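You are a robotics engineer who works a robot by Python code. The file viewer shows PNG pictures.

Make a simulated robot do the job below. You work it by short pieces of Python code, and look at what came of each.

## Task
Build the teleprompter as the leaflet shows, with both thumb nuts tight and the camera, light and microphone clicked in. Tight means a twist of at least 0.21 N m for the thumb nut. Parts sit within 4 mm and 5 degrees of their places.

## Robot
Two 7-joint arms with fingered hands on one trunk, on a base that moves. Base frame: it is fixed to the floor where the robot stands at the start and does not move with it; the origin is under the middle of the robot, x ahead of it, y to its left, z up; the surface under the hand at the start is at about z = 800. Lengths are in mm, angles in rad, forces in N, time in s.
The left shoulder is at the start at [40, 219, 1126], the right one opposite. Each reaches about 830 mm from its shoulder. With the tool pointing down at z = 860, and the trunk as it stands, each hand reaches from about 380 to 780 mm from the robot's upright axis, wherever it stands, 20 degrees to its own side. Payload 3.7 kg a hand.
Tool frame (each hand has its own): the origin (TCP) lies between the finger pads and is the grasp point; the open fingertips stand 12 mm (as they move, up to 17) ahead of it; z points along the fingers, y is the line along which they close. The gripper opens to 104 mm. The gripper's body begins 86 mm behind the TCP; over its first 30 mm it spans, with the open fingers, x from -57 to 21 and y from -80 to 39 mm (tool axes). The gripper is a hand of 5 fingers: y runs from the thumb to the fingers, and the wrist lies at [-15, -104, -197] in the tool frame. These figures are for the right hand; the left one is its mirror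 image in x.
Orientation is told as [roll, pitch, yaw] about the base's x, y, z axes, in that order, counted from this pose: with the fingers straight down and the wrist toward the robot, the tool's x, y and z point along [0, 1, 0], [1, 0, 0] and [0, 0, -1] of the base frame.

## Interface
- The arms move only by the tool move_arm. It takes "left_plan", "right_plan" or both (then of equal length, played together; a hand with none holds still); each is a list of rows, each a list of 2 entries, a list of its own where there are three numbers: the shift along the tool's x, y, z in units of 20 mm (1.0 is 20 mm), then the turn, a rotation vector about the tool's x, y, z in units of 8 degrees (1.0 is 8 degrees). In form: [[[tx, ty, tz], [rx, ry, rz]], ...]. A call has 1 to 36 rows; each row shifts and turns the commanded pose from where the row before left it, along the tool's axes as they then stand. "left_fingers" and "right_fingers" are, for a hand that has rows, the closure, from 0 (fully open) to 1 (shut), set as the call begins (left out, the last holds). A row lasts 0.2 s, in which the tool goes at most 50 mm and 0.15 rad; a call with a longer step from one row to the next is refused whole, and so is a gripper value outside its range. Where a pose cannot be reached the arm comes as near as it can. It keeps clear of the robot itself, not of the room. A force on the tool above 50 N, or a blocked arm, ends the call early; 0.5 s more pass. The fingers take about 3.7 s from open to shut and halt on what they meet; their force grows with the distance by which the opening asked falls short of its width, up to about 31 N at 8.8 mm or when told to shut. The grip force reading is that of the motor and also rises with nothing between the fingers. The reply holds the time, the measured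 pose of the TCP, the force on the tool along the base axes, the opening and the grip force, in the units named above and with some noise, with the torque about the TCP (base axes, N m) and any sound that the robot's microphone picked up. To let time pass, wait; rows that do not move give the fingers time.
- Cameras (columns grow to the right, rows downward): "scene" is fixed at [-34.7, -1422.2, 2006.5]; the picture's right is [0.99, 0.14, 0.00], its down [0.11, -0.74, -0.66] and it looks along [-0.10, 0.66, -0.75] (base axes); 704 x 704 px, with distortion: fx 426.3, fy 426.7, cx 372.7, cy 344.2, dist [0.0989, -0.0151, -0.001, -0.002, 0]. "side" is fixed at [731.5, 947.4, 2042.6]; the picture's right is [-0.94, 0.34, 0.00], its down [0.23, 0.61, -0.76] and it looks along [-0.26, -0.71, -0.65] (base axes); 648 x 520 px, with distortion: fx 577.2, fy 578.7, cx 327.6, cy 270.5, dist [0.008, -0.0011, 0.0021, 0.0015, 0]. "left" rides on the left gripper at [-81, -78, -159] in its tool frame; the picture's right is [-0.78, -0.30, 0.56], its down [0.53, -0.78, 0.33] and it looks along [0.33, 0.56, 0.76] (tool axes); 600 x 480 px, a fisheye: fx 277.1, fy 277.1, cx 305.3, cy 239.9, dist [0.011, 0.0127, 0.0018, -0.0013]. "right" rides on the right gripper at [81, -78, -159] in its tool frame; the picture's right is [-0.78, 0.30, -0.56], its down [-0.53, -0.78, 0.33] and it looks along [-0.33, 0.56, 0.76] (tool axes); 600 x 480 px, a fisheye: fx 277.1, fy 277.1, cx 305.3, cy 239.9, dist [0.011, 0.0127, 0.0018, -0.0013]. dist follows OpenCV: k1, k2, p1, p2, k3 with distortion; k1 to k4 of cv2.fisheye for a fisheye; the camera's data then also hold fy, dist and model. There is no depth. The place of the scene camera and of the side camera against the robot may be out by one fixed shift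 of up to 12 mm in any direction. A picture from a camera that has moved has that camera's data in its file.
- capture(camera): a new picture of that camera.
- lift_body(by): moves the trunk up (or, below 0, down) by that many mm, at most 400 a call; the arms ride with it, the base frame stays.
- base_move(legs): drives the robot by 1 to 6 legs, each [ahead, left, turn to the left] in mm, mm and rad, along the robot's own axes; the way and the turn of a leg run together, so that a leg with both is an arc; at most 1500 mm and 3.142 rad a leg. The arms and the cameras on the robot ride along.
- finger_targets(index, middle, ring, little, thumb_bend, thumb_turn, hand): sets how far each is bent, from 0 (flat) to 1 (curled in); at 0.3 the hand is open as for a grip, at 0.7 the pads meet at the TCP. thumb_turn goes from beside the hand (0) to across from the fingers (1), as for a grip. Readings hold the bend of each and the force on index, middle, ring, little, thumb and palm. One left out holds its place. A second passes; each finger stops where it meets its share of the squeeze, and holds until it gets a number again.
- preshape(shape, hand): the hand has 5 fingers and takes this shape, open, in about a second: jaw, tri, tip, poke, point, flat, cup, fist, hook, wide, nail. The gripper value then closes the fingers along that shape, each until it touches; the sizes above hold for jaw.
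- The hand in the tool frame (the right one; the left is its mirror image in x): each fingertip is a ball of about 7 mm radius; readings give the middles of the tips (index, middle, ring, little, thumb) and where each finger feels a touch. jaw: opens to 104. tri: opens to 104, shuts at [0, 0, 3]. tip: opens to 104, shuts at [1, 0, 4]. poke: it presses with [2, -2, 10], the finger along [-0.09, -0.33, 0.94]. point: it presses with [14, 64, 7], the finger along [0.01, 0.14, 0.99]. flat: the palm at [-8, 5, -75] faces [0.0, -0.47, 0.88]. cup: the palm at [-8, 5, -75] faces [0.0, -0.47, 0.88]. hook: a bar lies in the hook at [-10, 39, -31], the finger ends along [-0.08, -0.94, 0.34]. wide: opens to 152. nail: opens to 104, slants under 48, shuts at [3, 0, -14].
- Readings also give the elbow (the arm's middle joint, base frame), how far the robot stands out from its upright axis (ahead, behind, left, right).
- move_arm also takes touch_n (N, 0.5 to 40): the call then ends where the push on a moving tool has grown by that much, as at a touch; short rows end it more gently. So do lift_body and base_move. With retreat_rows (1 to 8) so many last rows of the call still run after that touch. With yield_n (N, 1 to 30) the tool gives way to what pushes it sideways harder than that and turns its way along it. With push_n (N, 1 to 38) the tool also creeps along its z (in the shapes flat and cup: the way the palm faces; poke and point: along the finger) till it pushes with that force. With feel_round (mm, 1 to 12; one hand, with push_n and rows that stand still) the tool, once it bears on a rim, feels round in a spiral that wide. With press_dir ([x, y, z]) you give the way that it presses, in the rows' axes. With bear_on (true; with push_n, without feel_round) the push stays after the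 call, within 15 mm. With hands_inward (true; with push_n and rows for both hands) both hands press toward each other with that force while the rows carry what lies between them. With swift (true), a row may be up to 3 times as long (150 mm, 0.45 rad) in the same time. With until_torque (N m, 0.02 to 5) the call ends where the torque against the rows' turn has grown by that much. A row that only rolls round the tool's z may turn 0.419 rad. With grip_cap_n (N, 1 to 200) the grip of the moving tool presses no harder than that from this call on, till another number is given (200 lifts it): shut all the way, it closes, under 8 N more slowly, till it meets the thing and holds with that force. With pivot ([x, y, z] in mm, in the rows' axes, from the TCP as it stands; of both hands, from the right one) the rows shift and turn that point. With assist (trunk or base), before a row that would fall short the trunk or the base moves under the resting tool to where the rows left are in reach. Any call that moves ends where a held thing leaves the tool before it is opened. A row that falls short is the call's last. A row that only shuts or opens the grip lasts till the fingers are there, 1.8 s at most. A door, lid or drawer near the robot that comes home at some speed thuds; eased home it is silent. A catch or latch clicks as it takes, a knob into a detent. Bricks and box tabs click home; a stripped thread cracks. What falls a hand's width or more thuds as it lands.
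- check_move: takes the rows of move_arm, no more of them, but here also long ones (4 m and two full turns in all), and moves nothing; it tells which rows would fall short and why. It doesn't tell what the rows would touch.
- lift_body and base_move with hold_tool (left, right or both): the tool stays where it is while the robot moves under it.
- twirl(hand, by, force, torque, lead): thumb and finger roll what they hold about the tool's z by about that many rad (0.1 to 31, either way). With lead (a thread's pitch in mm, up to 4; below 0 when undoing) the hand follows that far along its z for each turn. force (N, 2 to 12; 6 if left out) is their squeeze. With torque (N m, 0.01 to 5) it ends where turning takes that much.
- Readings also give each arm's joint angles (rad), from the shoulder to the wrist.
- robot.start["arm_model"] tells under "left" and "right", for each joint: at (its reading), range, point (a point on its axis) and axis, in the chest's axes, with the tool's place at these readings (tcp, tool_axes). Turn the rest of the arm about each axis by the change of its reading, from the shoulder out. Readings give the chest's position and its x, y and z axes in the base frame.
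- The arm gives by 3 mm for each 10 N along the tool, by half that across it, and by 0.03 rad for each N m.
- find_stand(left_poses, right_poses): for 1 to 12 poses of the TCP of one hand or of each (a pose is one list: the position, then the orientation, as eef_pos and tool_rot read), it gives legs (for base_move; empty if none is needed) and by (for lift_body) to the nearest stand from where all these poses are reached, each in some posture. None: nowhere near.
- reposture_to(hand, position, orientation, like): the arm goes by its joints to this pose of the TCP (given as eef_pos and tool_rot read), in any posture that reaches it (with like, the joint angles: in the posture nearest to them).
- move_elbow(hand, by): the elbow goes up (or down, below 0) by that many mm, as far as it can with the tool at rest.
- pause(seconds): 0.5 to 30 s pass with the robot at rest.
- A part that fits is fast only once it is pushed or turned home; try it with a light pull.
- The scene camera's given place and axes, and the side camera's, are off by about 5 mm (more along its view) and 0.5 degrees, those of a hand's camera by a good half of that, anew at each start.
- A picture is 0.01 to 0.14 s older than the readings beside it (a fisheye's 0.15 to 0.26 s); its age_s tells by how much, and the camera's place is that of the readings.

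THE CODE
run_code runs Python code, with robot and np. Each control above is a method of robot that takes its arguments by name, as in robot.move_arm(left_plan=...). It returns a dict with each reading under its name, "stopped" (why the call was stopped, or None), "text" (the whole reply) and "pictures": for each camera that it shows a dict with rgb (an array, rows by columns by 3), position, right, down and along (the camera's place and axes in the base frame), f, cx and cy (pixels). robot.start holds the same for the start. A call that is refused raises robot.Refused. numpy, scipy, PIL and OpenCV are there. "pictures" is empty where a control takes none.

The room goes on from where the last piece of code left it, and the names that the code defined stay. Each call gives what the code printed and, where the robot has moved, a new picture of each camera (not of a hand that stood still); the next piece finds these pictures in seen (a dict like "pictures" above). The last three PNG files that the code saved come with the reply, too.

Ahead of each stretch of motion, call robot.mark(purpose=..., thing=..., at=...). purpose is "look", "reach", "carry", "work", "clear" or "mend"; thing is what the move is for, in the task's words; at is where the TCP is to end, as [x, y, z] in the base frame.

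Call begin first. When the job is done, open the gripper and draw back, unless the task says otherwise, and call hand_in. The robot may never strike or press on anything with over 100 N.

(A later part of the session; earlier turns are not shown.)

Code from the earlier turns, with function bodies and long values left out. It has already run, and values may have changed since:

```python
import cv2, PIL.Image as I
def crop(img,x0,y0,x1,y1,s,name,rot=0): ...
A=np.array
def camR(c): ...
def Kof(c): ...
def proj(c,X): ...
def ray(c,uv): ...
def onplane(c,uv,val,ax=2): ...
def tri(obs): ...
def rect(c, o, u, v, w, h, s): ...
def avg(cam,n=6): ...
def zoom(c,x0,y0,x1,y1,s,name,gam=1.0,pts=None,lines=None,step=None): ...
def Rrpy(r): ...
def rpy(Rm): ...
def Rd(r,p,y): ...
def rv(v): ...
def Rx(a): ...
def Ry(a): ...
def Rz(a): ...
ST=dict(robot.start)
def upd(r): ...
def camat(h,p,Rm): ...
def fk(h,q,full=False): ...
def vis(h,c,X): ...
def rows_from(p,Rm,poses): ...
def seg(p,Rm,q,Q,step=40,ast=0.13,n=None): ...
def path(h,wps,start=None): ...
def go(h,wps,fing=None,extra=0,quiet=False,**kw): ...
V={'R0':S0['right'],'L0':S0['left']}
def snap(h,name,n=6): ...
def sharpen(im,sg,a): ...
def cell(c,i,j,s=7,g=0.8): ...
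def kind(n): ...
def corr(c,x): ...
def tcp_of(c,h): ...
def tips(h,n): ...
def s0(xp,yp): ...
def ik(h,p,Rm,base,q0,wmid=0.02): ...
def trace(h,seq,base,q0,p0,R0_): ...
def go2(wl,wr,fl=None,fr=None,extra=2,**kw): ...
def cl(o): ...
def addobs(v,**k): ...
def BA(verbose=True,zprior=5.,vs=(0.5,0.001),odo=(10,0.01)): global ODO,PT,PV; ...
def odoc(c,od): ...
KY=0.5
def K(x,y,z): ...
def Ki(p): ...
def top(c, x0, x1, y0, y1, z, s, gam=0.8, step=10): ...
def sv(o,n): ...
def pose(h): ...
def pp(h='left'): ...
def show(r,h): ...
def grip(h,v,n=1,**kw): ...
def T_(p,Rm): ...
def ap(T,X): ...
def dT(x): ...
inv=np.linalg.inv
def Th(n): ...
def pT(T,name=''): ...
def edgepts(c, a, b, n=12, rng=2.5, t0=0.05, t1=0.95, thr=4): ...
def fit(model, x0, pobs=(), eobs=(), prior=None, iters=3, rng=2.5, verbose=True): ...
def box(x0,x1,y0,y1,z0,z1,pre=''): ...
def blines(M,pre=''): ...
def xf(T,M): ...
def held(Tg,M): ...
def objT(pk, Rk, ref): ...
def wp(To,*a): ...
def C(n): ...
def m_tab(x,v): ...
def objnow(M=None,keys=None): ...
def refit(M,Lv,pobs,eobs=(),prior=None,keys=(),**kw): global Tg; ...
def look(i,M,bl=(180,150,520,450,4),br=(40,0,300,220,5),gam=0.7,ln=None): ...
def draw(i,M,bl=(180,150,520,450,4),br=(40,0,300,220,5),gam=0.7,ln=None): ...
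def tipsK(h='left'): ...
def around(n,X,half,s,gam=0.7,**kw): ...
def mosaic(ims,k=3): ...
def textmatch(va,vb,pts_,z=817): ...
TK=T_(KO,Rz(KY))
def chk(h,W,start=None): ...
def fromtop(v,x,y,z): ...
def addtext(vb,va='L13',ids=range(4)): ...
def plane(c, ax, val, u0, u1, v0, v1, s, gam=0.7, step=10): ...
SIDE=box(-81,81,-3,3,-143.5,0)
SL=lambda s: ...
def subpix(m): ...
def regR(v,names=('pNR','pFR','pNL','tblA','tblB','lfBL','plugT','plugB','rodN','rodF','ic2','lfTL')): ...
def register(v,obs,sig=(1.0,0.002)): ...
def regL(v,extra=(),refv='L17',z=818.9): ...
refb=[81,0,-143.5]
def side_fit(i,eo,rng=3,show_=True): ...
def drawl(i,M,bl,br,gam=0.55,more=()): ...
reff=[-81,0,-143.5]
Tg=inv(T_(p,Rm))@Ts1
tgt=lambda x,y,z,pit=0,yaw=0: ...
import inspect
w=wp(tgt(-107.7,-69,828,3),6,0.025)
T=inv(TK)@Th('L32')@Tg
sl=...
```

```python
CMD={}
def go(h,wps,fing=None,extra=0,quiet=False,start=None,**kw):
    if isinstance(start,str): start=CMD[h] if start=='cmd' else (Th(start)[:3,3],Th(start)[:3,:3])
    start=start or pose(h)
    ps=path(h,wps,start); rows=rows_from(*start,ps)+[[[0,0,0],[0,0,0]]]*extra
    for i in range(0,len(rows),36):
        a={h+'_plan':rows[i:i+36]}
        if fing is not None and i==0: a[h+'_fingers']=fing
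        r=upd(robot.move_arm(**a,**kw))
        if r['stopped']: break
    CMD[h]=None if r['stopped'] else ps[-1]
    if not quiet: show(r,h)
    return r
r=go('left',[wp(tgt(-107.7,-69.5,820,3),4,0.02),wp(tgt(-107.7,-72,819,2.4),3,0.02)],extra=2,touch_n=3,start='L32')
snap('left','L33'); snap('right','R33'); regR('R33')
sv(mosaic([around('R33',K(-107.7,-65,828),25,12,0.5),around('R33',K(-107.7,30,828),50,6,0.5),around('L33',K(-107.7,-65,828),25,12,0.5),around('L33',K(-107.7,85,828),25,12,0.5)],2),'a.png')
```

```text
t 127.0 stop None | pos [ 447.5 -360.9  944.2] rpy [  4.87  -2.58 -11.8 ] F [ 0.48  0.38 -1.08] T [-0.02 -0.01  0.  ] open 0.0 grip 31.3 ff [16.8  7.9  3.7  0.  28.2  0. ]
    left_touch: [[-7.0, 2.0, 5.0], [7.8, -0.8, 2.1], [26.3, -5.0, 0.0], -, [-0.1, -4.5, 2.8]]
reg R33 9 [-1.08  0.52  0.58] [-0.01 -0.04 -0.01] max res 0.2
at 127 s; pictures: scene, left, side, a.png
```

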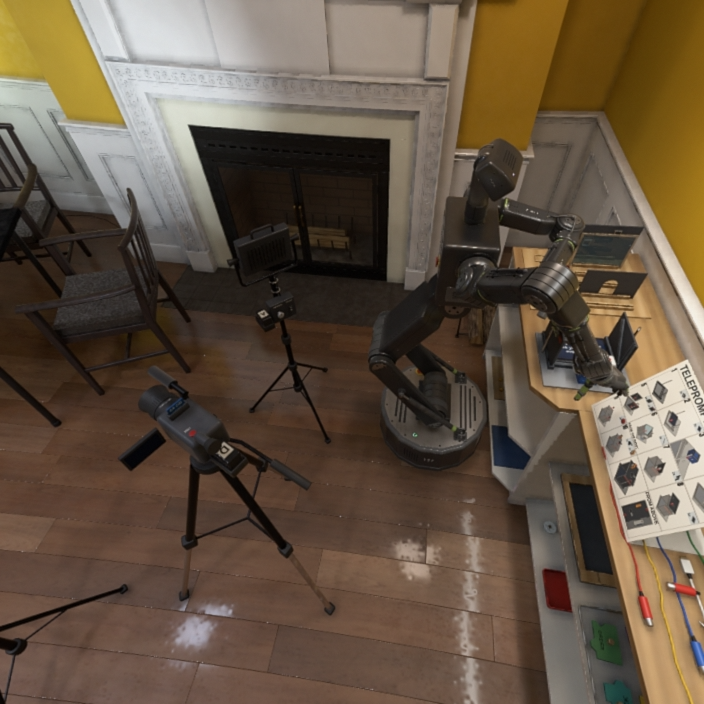

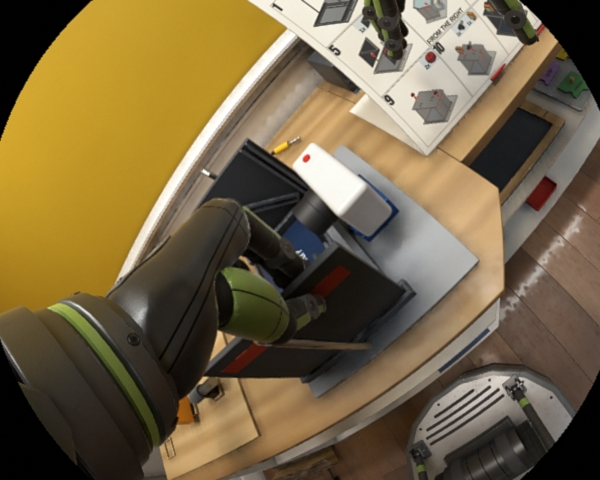

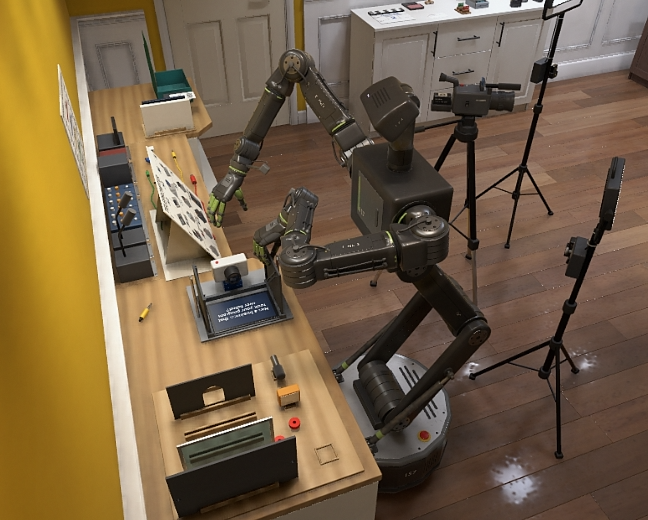

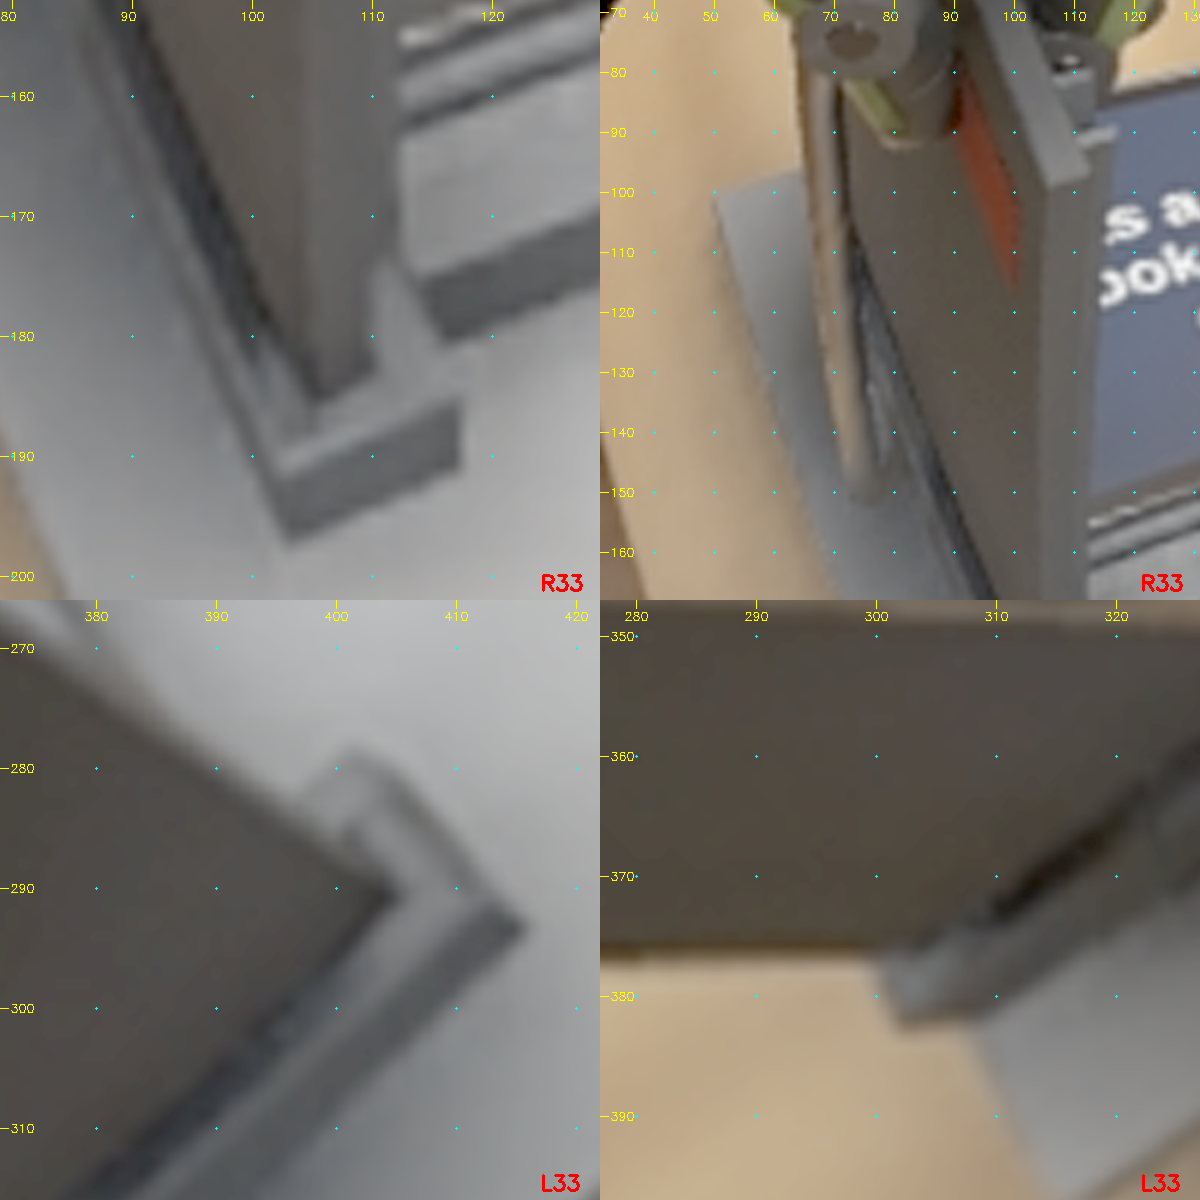

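```python
r=go('left',[wp(tgt(-107.7,-72,818,0.3),3,0.015),wp(tgt(-107.7,-71.8,806,0),4,0.02)],extra=2,touch_n=5,start='cmd')
snap('left','L34'); snap('right','R34'); regR('R34')
ln=blines(xf(tgt(-107.7,-71.8,810,0),SIDE))
sv(mosaic([around('R34',K(-107.7,-65,900),100,3,0.5,lines=ln),around('L34',K(-107.7,10,880),120,2.5,0.5,lines=ln)],2),'a.png'); objnow(SIDE,['+--','---'])
```

```text
t 129.1 stop stopped in row 8 (left hand): the force on the tool changed by as much as was asked; the commanded pose now lies on the row's line, as far along as the tool got | pos [ 448.9 -356.8  935.8] rpy [  2.69  -2.81 -11.63] F [ 0.8 -0.3 -0.2] T [-0.05 -0.02  0.12] open 0.0 grip 31.5 ff [21.2  6.3  3.1  0.  30.7  0. ]
    left_touch: [[-8.3, 1.2, 4.9], [8.5, -1.8, 1.3], [27.7, -5.3, -1.0], -, [0.3, -6.2, 2.5]]
    stopped in row 8 (left hand): the force on the tool changed by as much as was asked; the commanded pose now lies on the row's line, as far along as the tool got
reg R34 10 [-1.53  0.8   0.4 ] [-0.02 -0.06 -0.03] max res 0.3
obj(kit) [-107.38    9.01  955.59] xyz deg [ -0.05   0.29 -90.  ]
{'+--': [-110.5, -71.3, 811.7], '---': [-110.5, 90.7, 812.5]}
at 129 s; pictures: scene, left, side, a.png
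```

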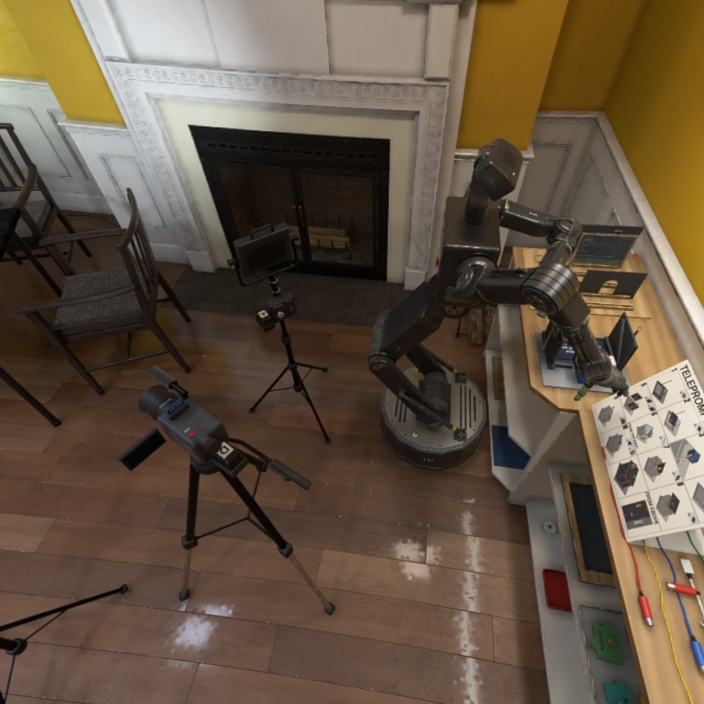

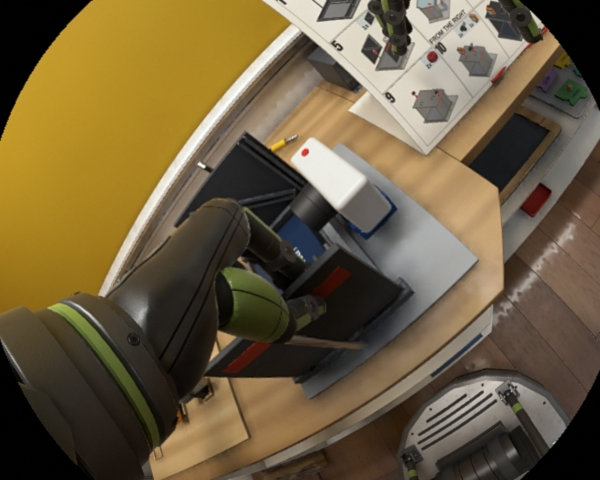

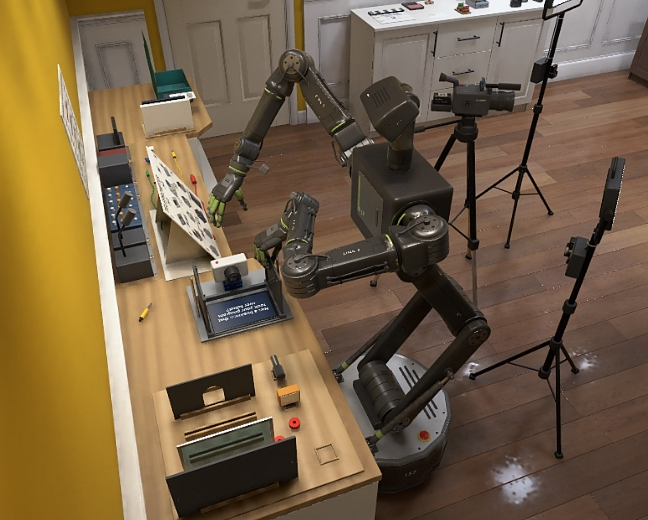

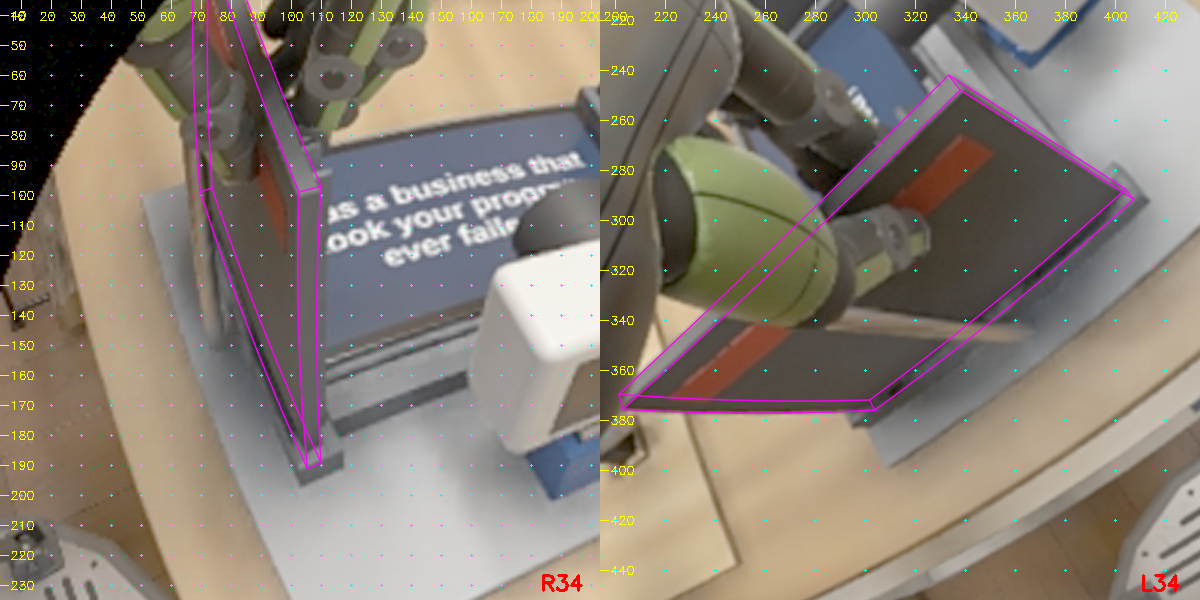

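```python
p,Rm=pose('left')
robot.mark(purpose='clear',thing='red side panel',at=(p+[0,0,65]).round().tolist())
r=grip('left',cl(26),1)
r=go('left',[(p+[0,-2,65],Rm,13)],extra=2,start=(p,Rm))
snap('left','L35'); snap('right','R35'); regR('R35')
zoom(C('R35'),40,0,320,220,4,'a.png',0.55,lines=ln+blines(xf(objT([110.1,-71.8,810],Rz(-90),refb),SIDE)))
print(list(V))
```

```text
t 130.3 stop None | pos [ 448.8 -356.   933.9] rpy [  2.81  -2.81 -11.69] F [-0.14  0.61  0.44] T [-0.01  0.03  0.03] open 26.5 grip 0.0 ff [0.1 0.  0.  0.  0.1 0.1]
t 132.1 stop None | pos [ 449.7 -357.4  998.7] rpy [  2.81  -2.81 -11.69] F [ 0.31 -0.23  0.07] T [-0.02  0.01 -0.02] open 26.8 grip 0.1 ff [0.  0.  0.1 0.  0.  0. ]
reg R35 8 [-1.4   0.51  1.89] [-0.02 -0.07  0.02] max res 0.3
['R0', 'L0', 'R1', 'R2', 'SC0', 'SD0', 'SC1', 'SD1', 'L1', 'L2', 'R3', 'L3', 'R4', 'L4', 'L5', 'L6', 'SD2', 'SC2', 'R5', 'L7', 'R7', 'L8', 'R8', 'L9', 'R9', 'L10', 'R10', 'L11', 'R11', 'L12', 'R12', 'L13', 'R13', 'R13b', 'L14', 'L15', 'R15', 'L16', 'R16', 'L17', 'R17', 'L18', 'L19', 'L20', 'L21', 'R21', 'L22', 'R22', 'L23', 'R23', 'L24', 'R24', 'L25', 'R25', 'L26', 'R26', 'L27', 'R27', 'L28', 'R28', 'L29', 'R29', 'L30', 'R30', 'L31', 'R31', 'L32', 'R32', 'L33', 'R33', 'L34', 'R34', 'L35', 'R35']
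at 132 s; pictures: scene, left, side, a.png
```

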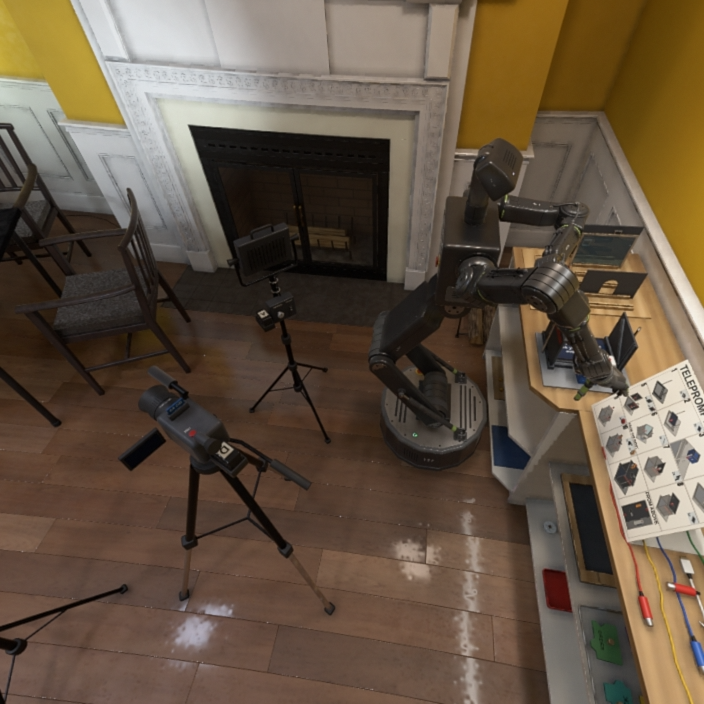

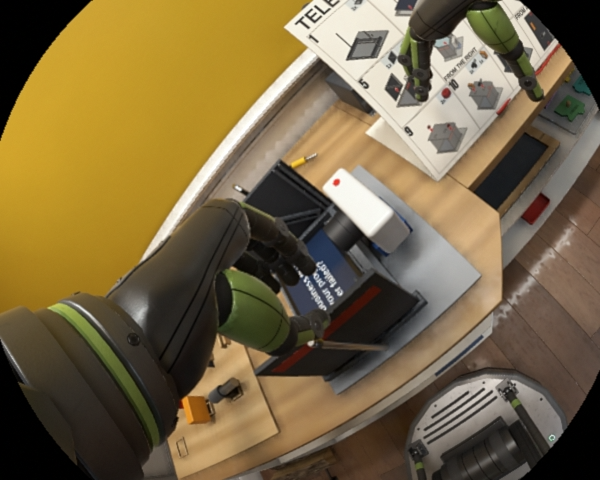

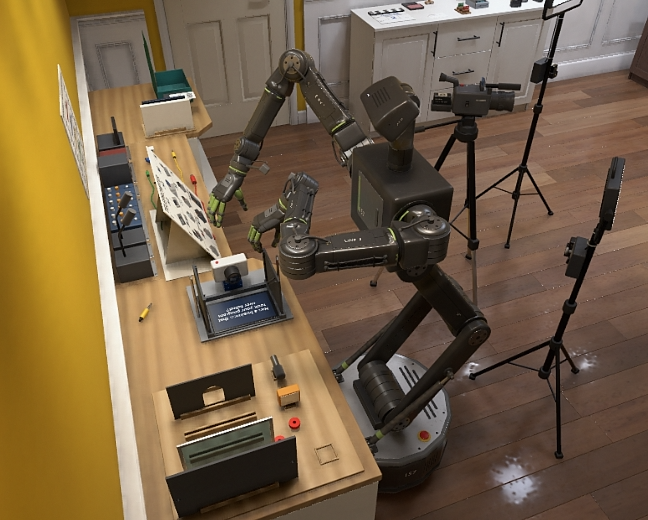

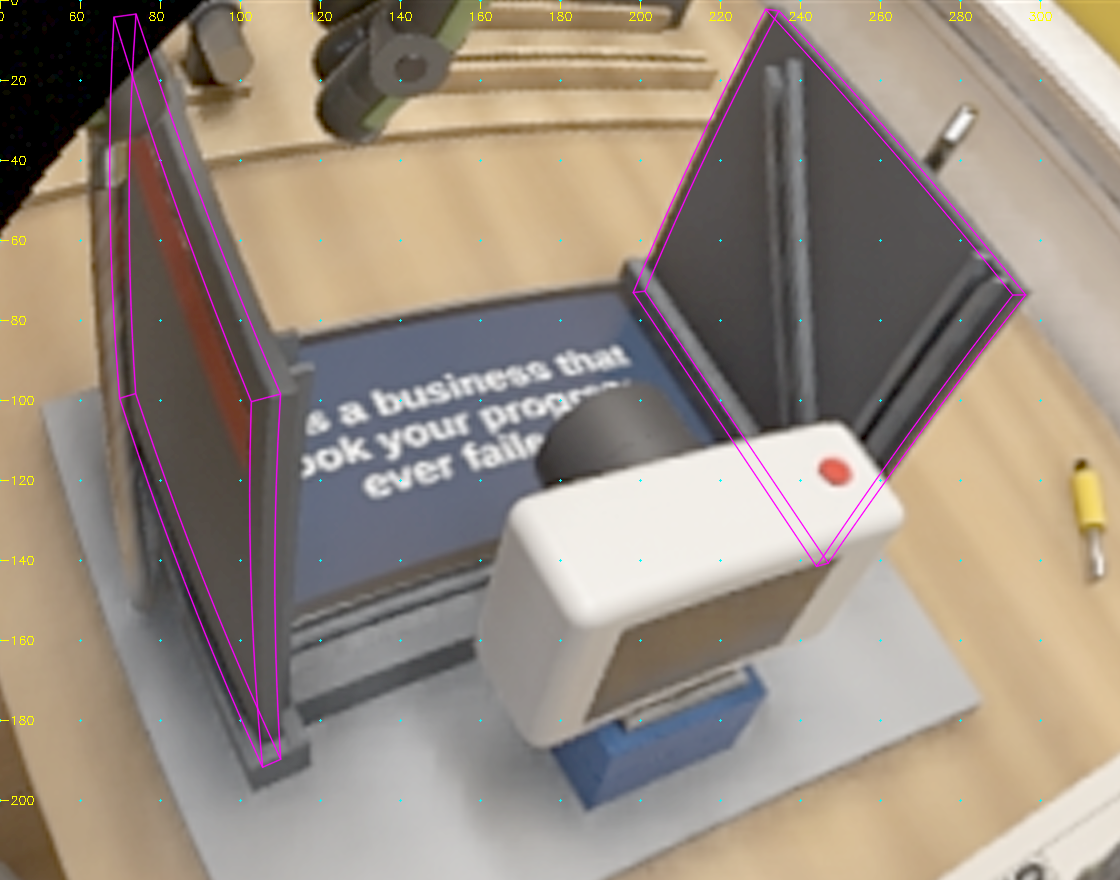

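```python
u=PT['lfBR']-PT['lfBL']; W_=np.linalg.norm(u); u/=W_; v=PT['lfBL']-PT['lfTL']; H_=np.linalg.norm(v); v/=H_; print(W_,H_)
lf=lambda n,x0,y0,w,h,s: rect(C(n),PT['lfTL']+u*x0+v*y0,u,v,w,h,s)
LFU,LFV=u.copy(),v.copy()
lf=lambda n,x0,y0,w,h,s: rect(C(n),PT['lfTL']+LFU*x0+LFV*y0,LFU,LFV,w,h,s)
sv(mosaic([lf(n,0,0,420,302,1.6) for n in ['R1','R2','R3','R35']],2),'a.png')
sv(mosaic([plane(C(n),1,201.5,570,830,790,990,2.6) for n in ['L30','L29','L0','SD1']],2),'b.png')
```

```text
419.63719189435955 301.0423484032915
at 132 s; pictures: a.png, b.png
```

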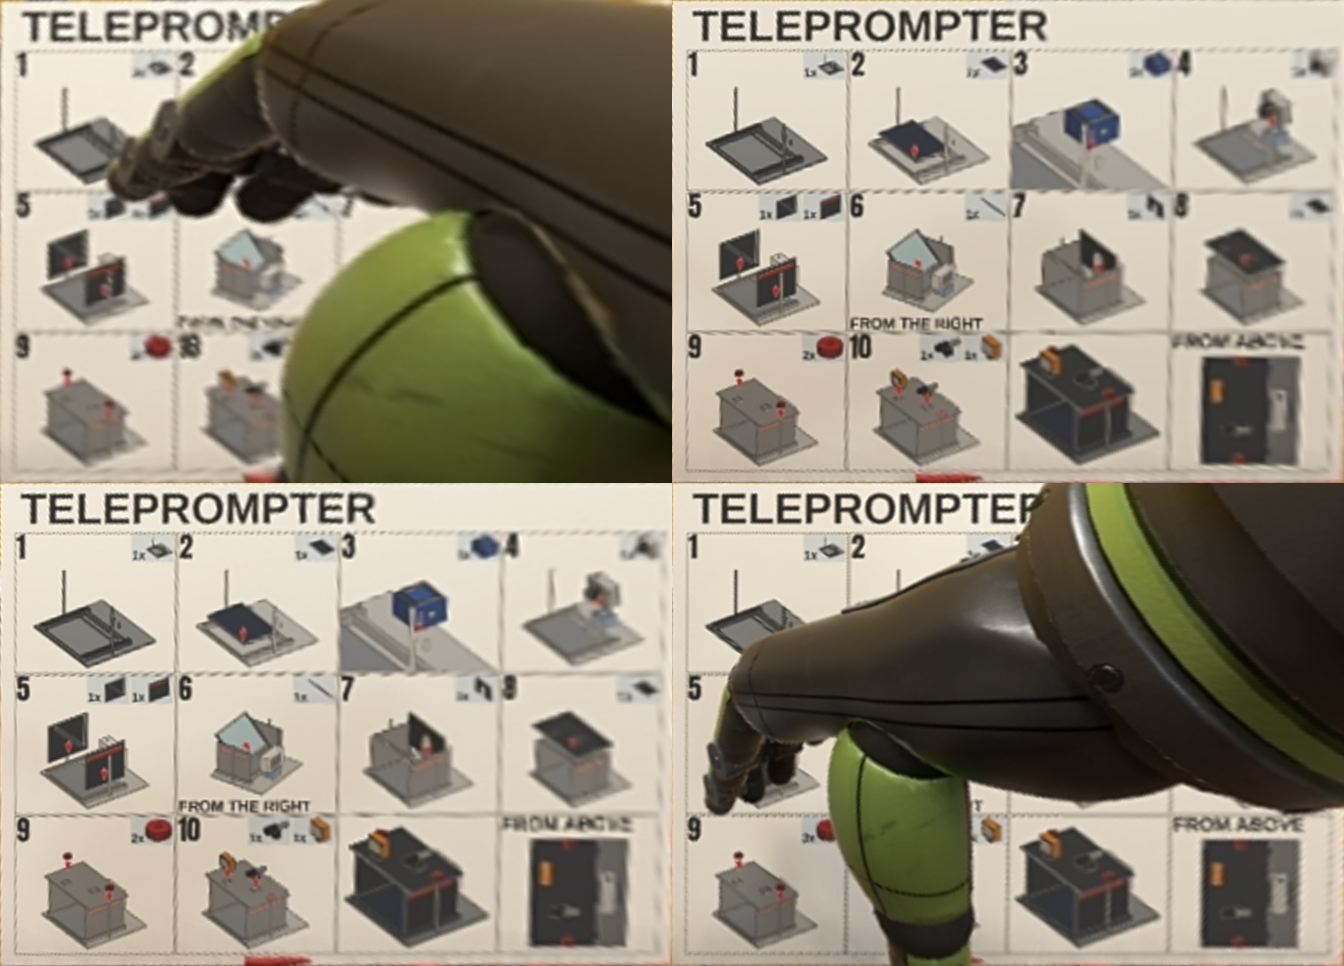

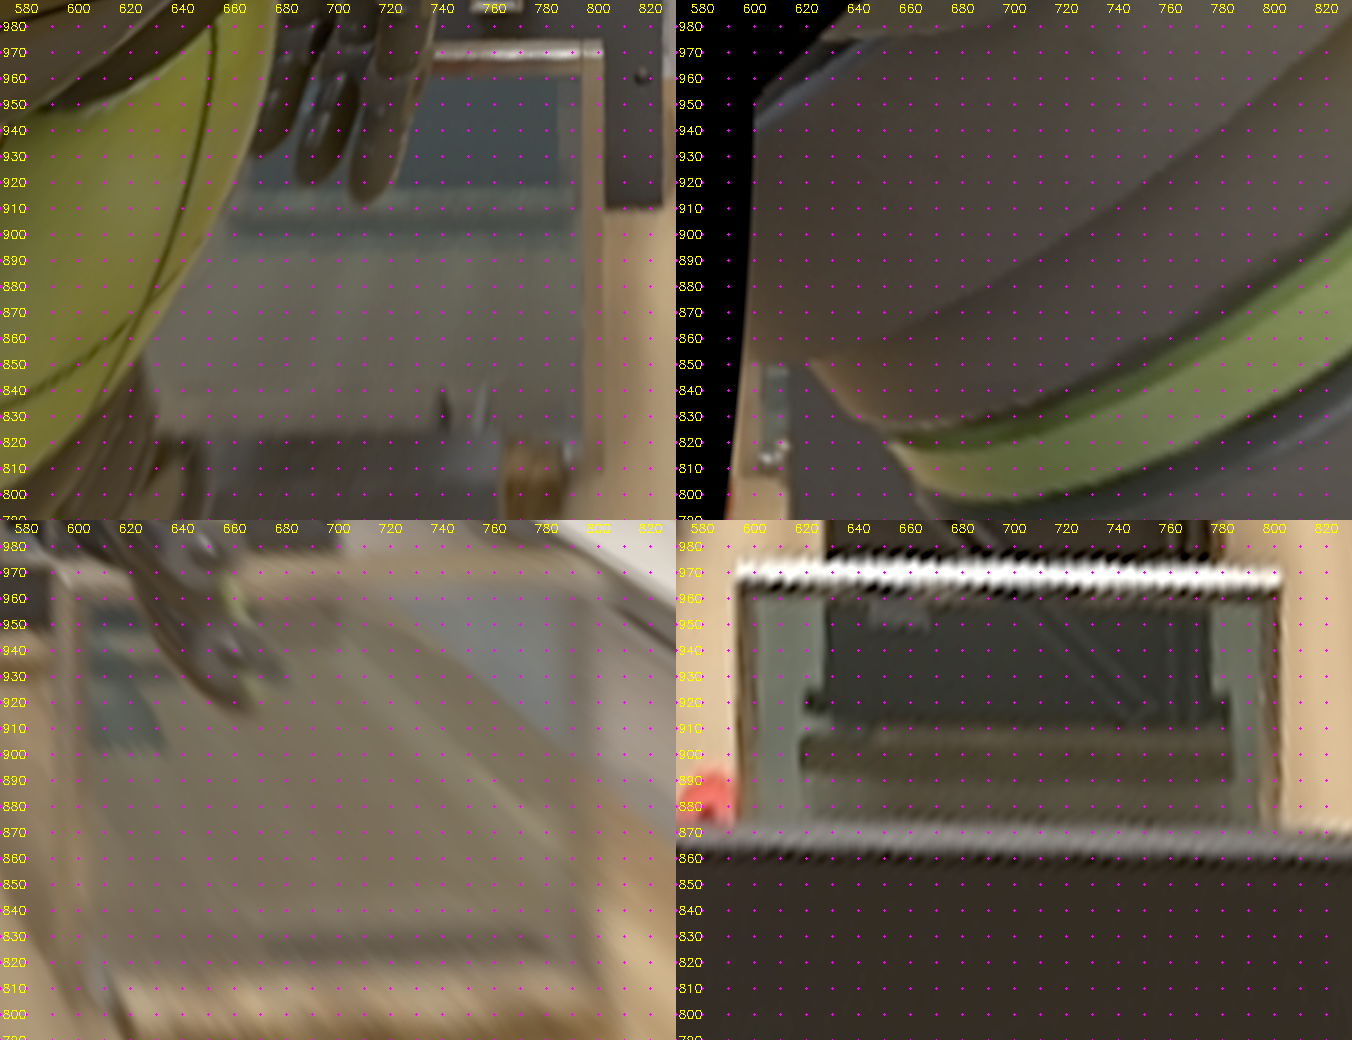

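```python
sv(mosaic([lf(n,x,118,105,92,6) for n in ['R2','R3'] for x in (110,212)],2),'a.png')
sv(mosaic([lf(n,x,205,105,92,6) for n,x in [('R3',110),('R3',212),('R35',212),('R35',312)]],2),'b.png')
zoom(C('L35'),220,140,440,400,5,'c.png',0.5)
```

```text
at 132 s; pictures: a.png, b.png, c.png
```

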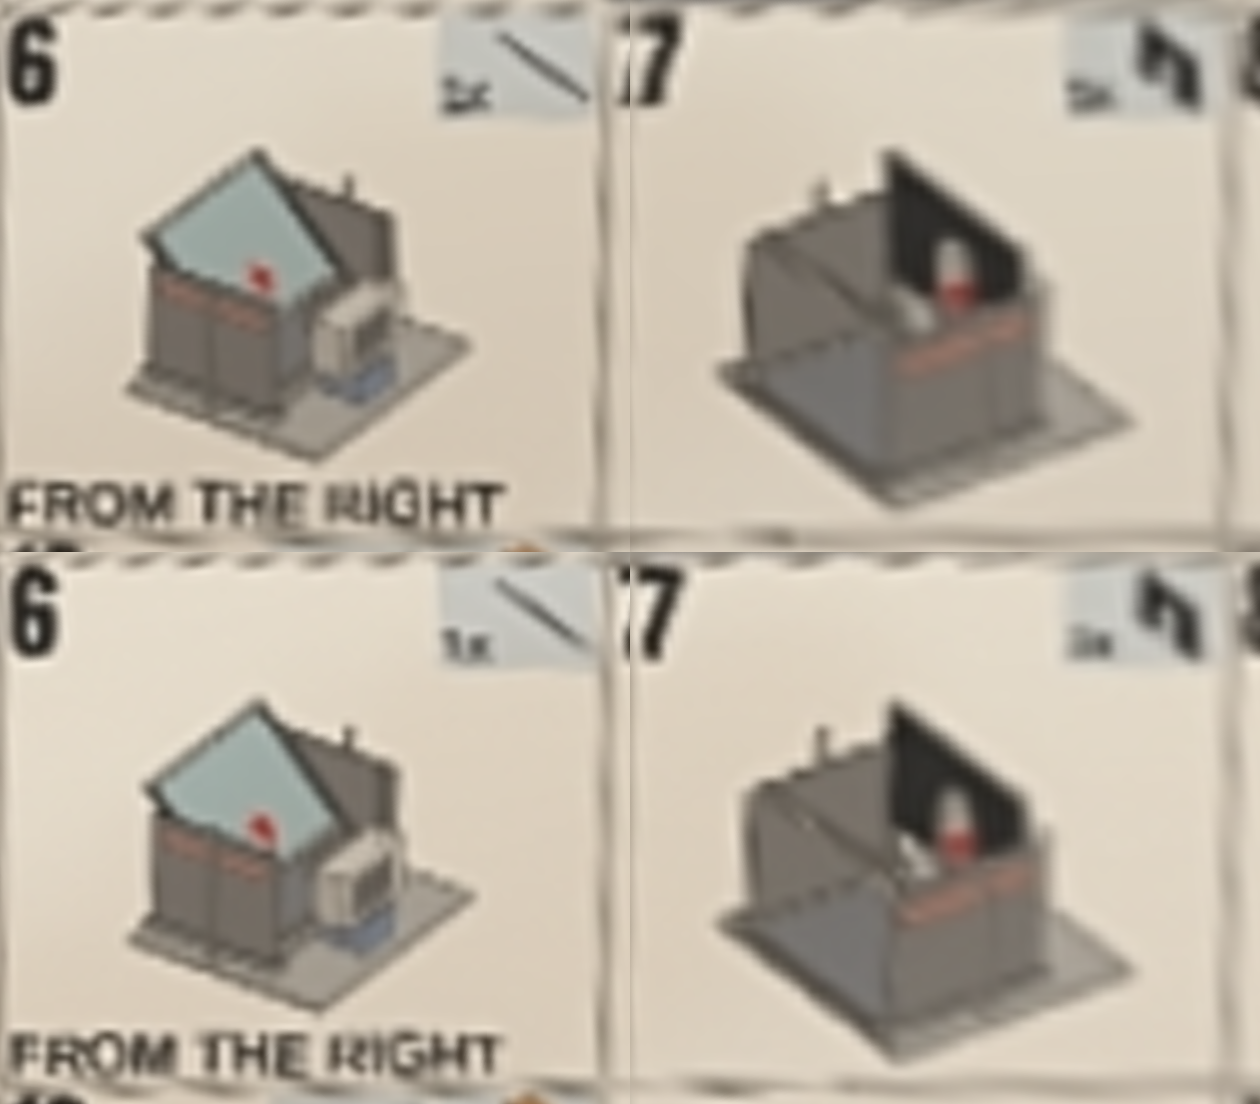

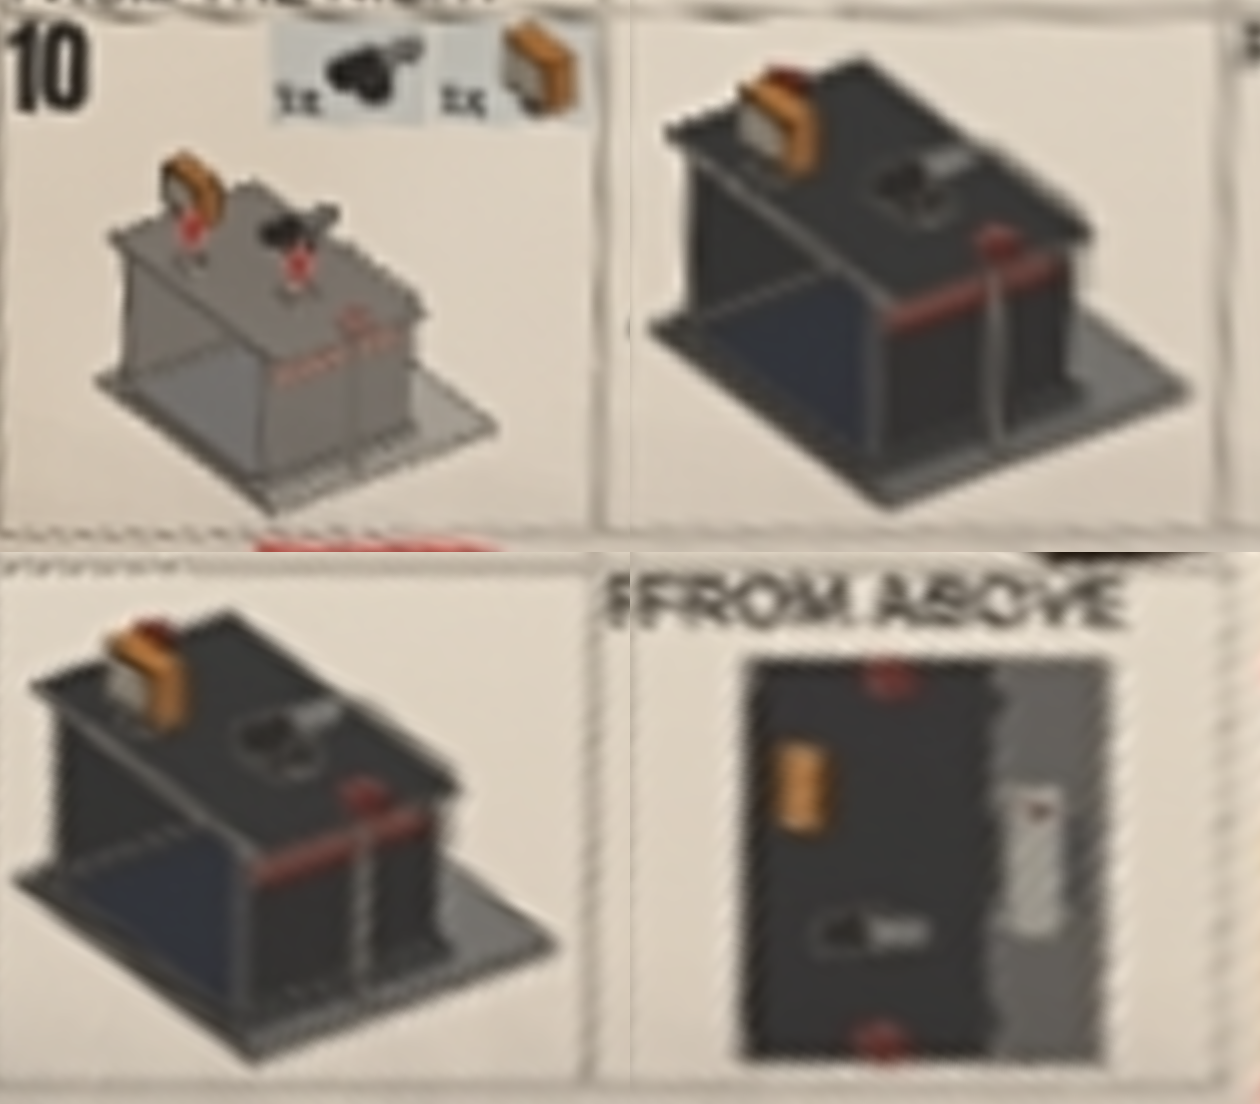

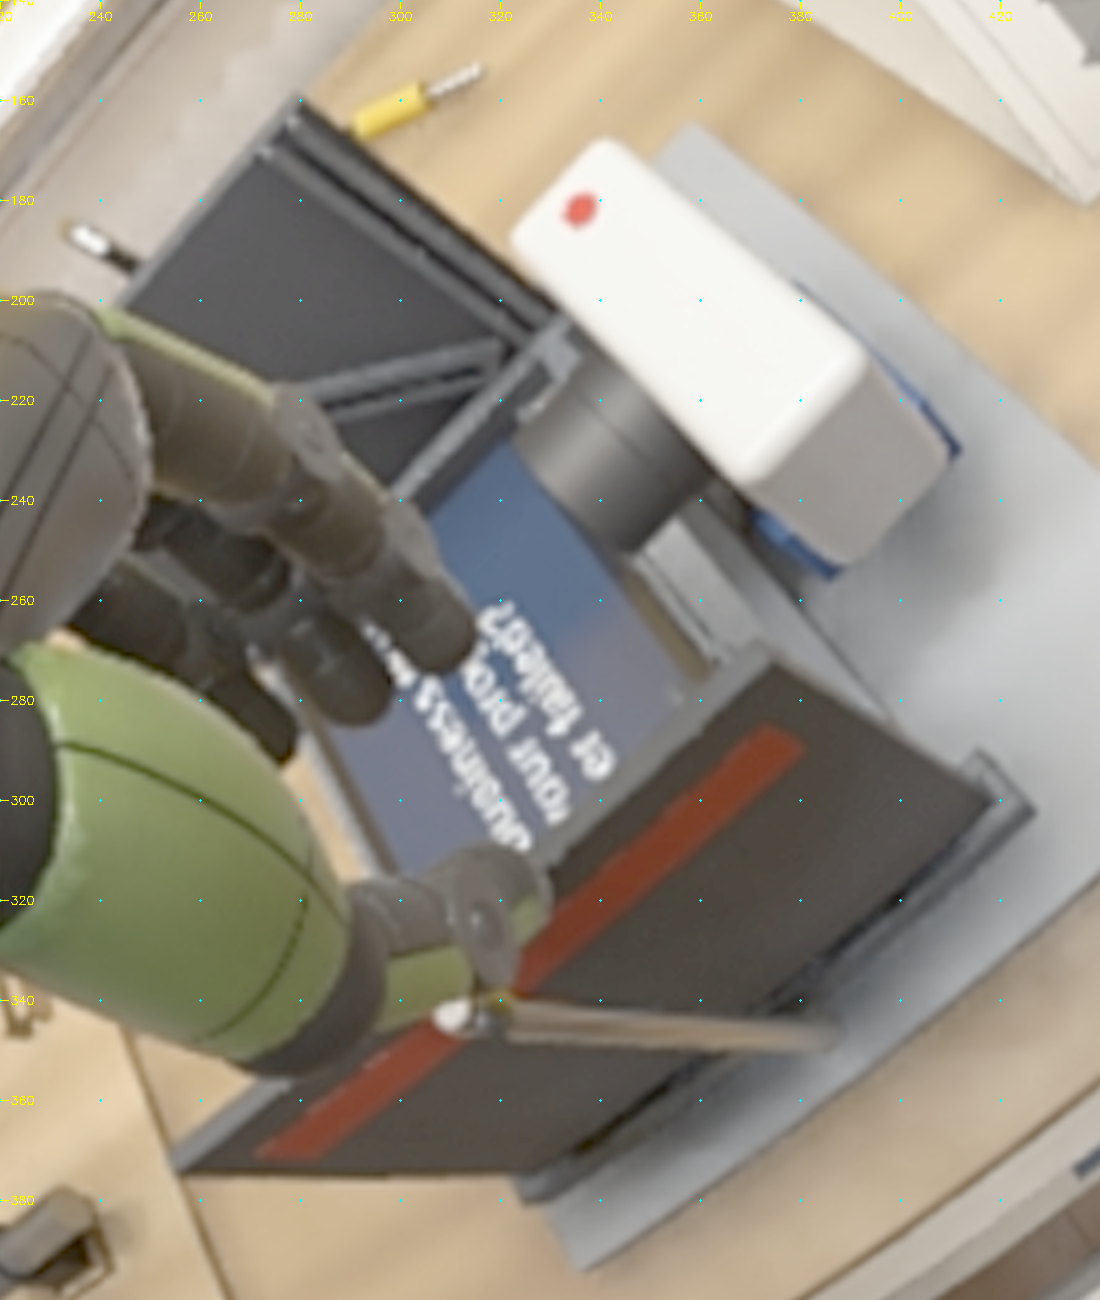

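```python
def kplane(c,ax,val,u0,u1,v0,v1,s,gam=0.6,step=10,segs=()):
    iu,iv={2:(0,1),1:(0,2),0:(1,2)}[ax]; o=np.zeros(3); o[ax]=val; o[iu]=u0; o[iv]=v1; E=Rz(KY)
    im=rect(c,K(*o),E[:,iu],-E[:,iv],u1-u0,v1-v0,s); o=(255*(im/255.)**gam).astype(np.uint8)
    for x in range(int(np.ceil(u0/step)*step),int(u1),step):
        if (x//step)%2==0 or s*step>45: cv2.putText(o,str(x),(int((x-u0)*s)-12,12),0,0.4,(255,255,0),1)
        for y in range(int(np.ceil(v0/step)*step),int(v1),step): cv2.circle(o,(int((x-u0)*s),int((v1-y)*s)),1,(255,0,255),-1)
    for y in range(int(np.ceil(v0/step)*step),int(v1),step): cv2.putText(o,str(y),(2,int((v1-y)*s)+4),0,0.4,(255,255,0),1)
    for a,b in segs: cv2.line(o,(int((a[0]-u0)*s),int((v1-a[1])*s)),(int((b[0]-u0)*s),int((v1-b[1])*s)),(0,255,255),1,cv2.LINE_AA)
    return o
register('L35',[('pNR',(480.5,278.5)),('pNL',(336.5,394)),('cNb',(427,301.7)),('pFR',(358.3,163.7))],sig=(1.5,0.002))
sg=[((77.5,954),(-52.5,824))]
sv(mosaic([kplane(C(n),0,102.1,-85,105,800,980,3.6,0.5,segs=sg) for n in ['R35','L35']]+[kplane(C(n),0,102.1,-85,105,800,980,3.6,0.5,segs=sg) for n in ['L29','SD1']],2),'a.png')
print(proj(C('L35'),PT['pNR']))
sv(mosaic([kplane(C('R35'),0,x,30,100,900,965,9,0.5,segs=sg) for x in [102.1,107.1]],2),'b.png')
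```

```text
reg L35 4 [ 1.97 -1.92  2.54] [0.04 0.14 0.11] max res 3.1
[[481.03 275.36]]
at 132 s; pictures: a.png, b.png
```

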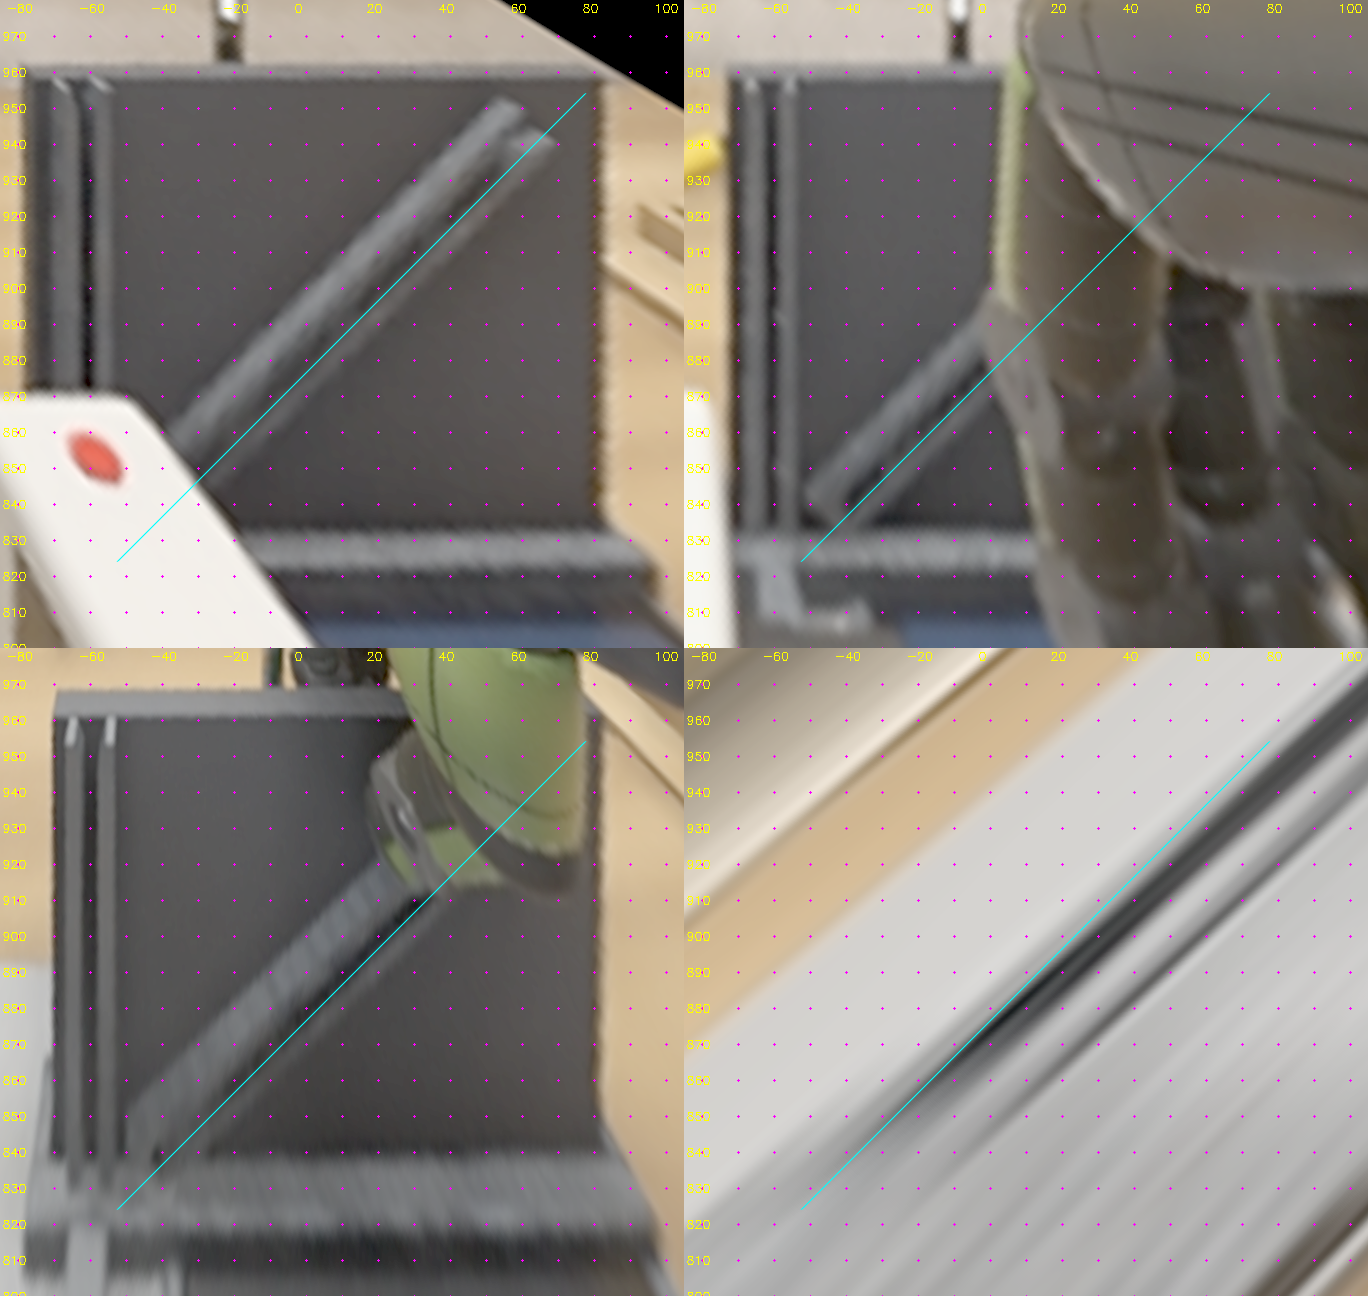

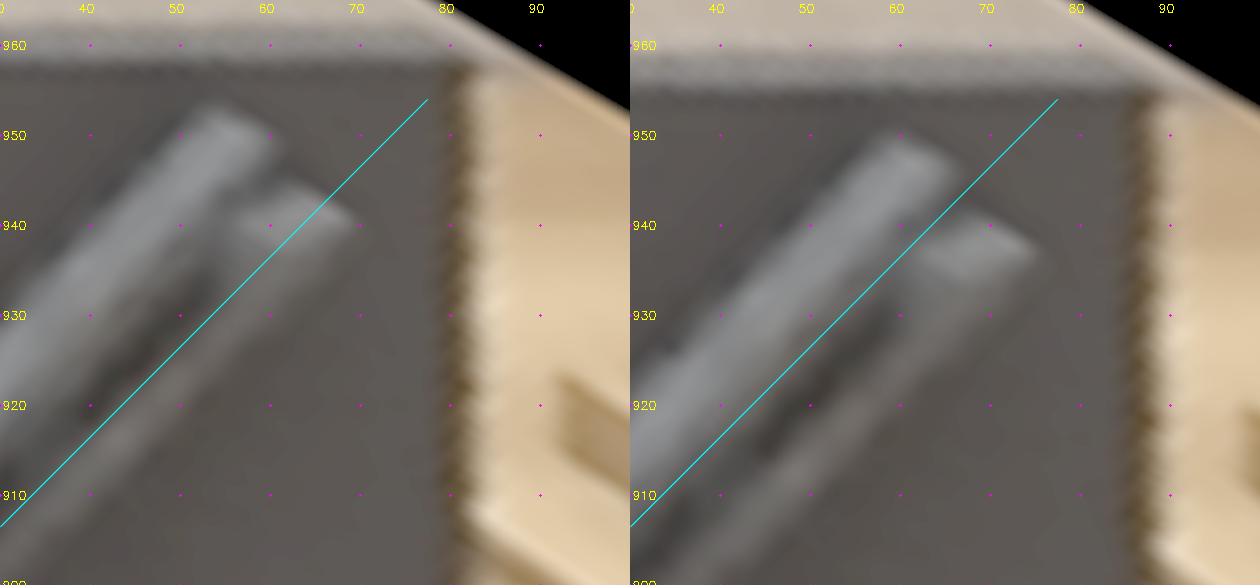

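```python
gc=(PT['glassN']+PT['glassF'])/2; print(gc)
p,Rm=pose('left'); Rg=Rd(0,0,81.5)
W=[(A([490,-250,1020.]),Rd(0,0,8),30,0.1),(A([670,150,1020.]),Rd(0,0,76),42,0.13),(A([gc[0],gc[1],995]),Rg,16,0.05)]
if chk('left',W):
    robot.mark(purpose='reach',thing='glass',at=[round(gc[0]),round(gc[1]),951])
    r=go('left',W,fing=cl(32),extra=3)
    snap('left','L36'); sv(mosaic([plane(C('L36'),1,200,570,850,790,1000,2.4),plane(C('L36'),2,970.5,570,850,100,310,2.4)],2),'a.png')
    zoom(C('L36'),180,140,520,450,4,'b.png',0.6,pts=A([PT[k] for k in ['glassN','glassF','lidN','lidF','backN','backF','nut1']]))
```

```text
[697.94 201.42 970.02]
every row is in reach

t 136.6 stop None | pos [699.8 200.4 992. ] rpy [-0.11  0.29 81.36] F [ 0.52  0.17 -0.01] T [-0.01 -0.02  0.  ] open 32.1 grip 0.0 ff [0. 0. 0. 0. 0. 0.]
at 137 s; pictures: scene, left, side, a.png, b.png
```

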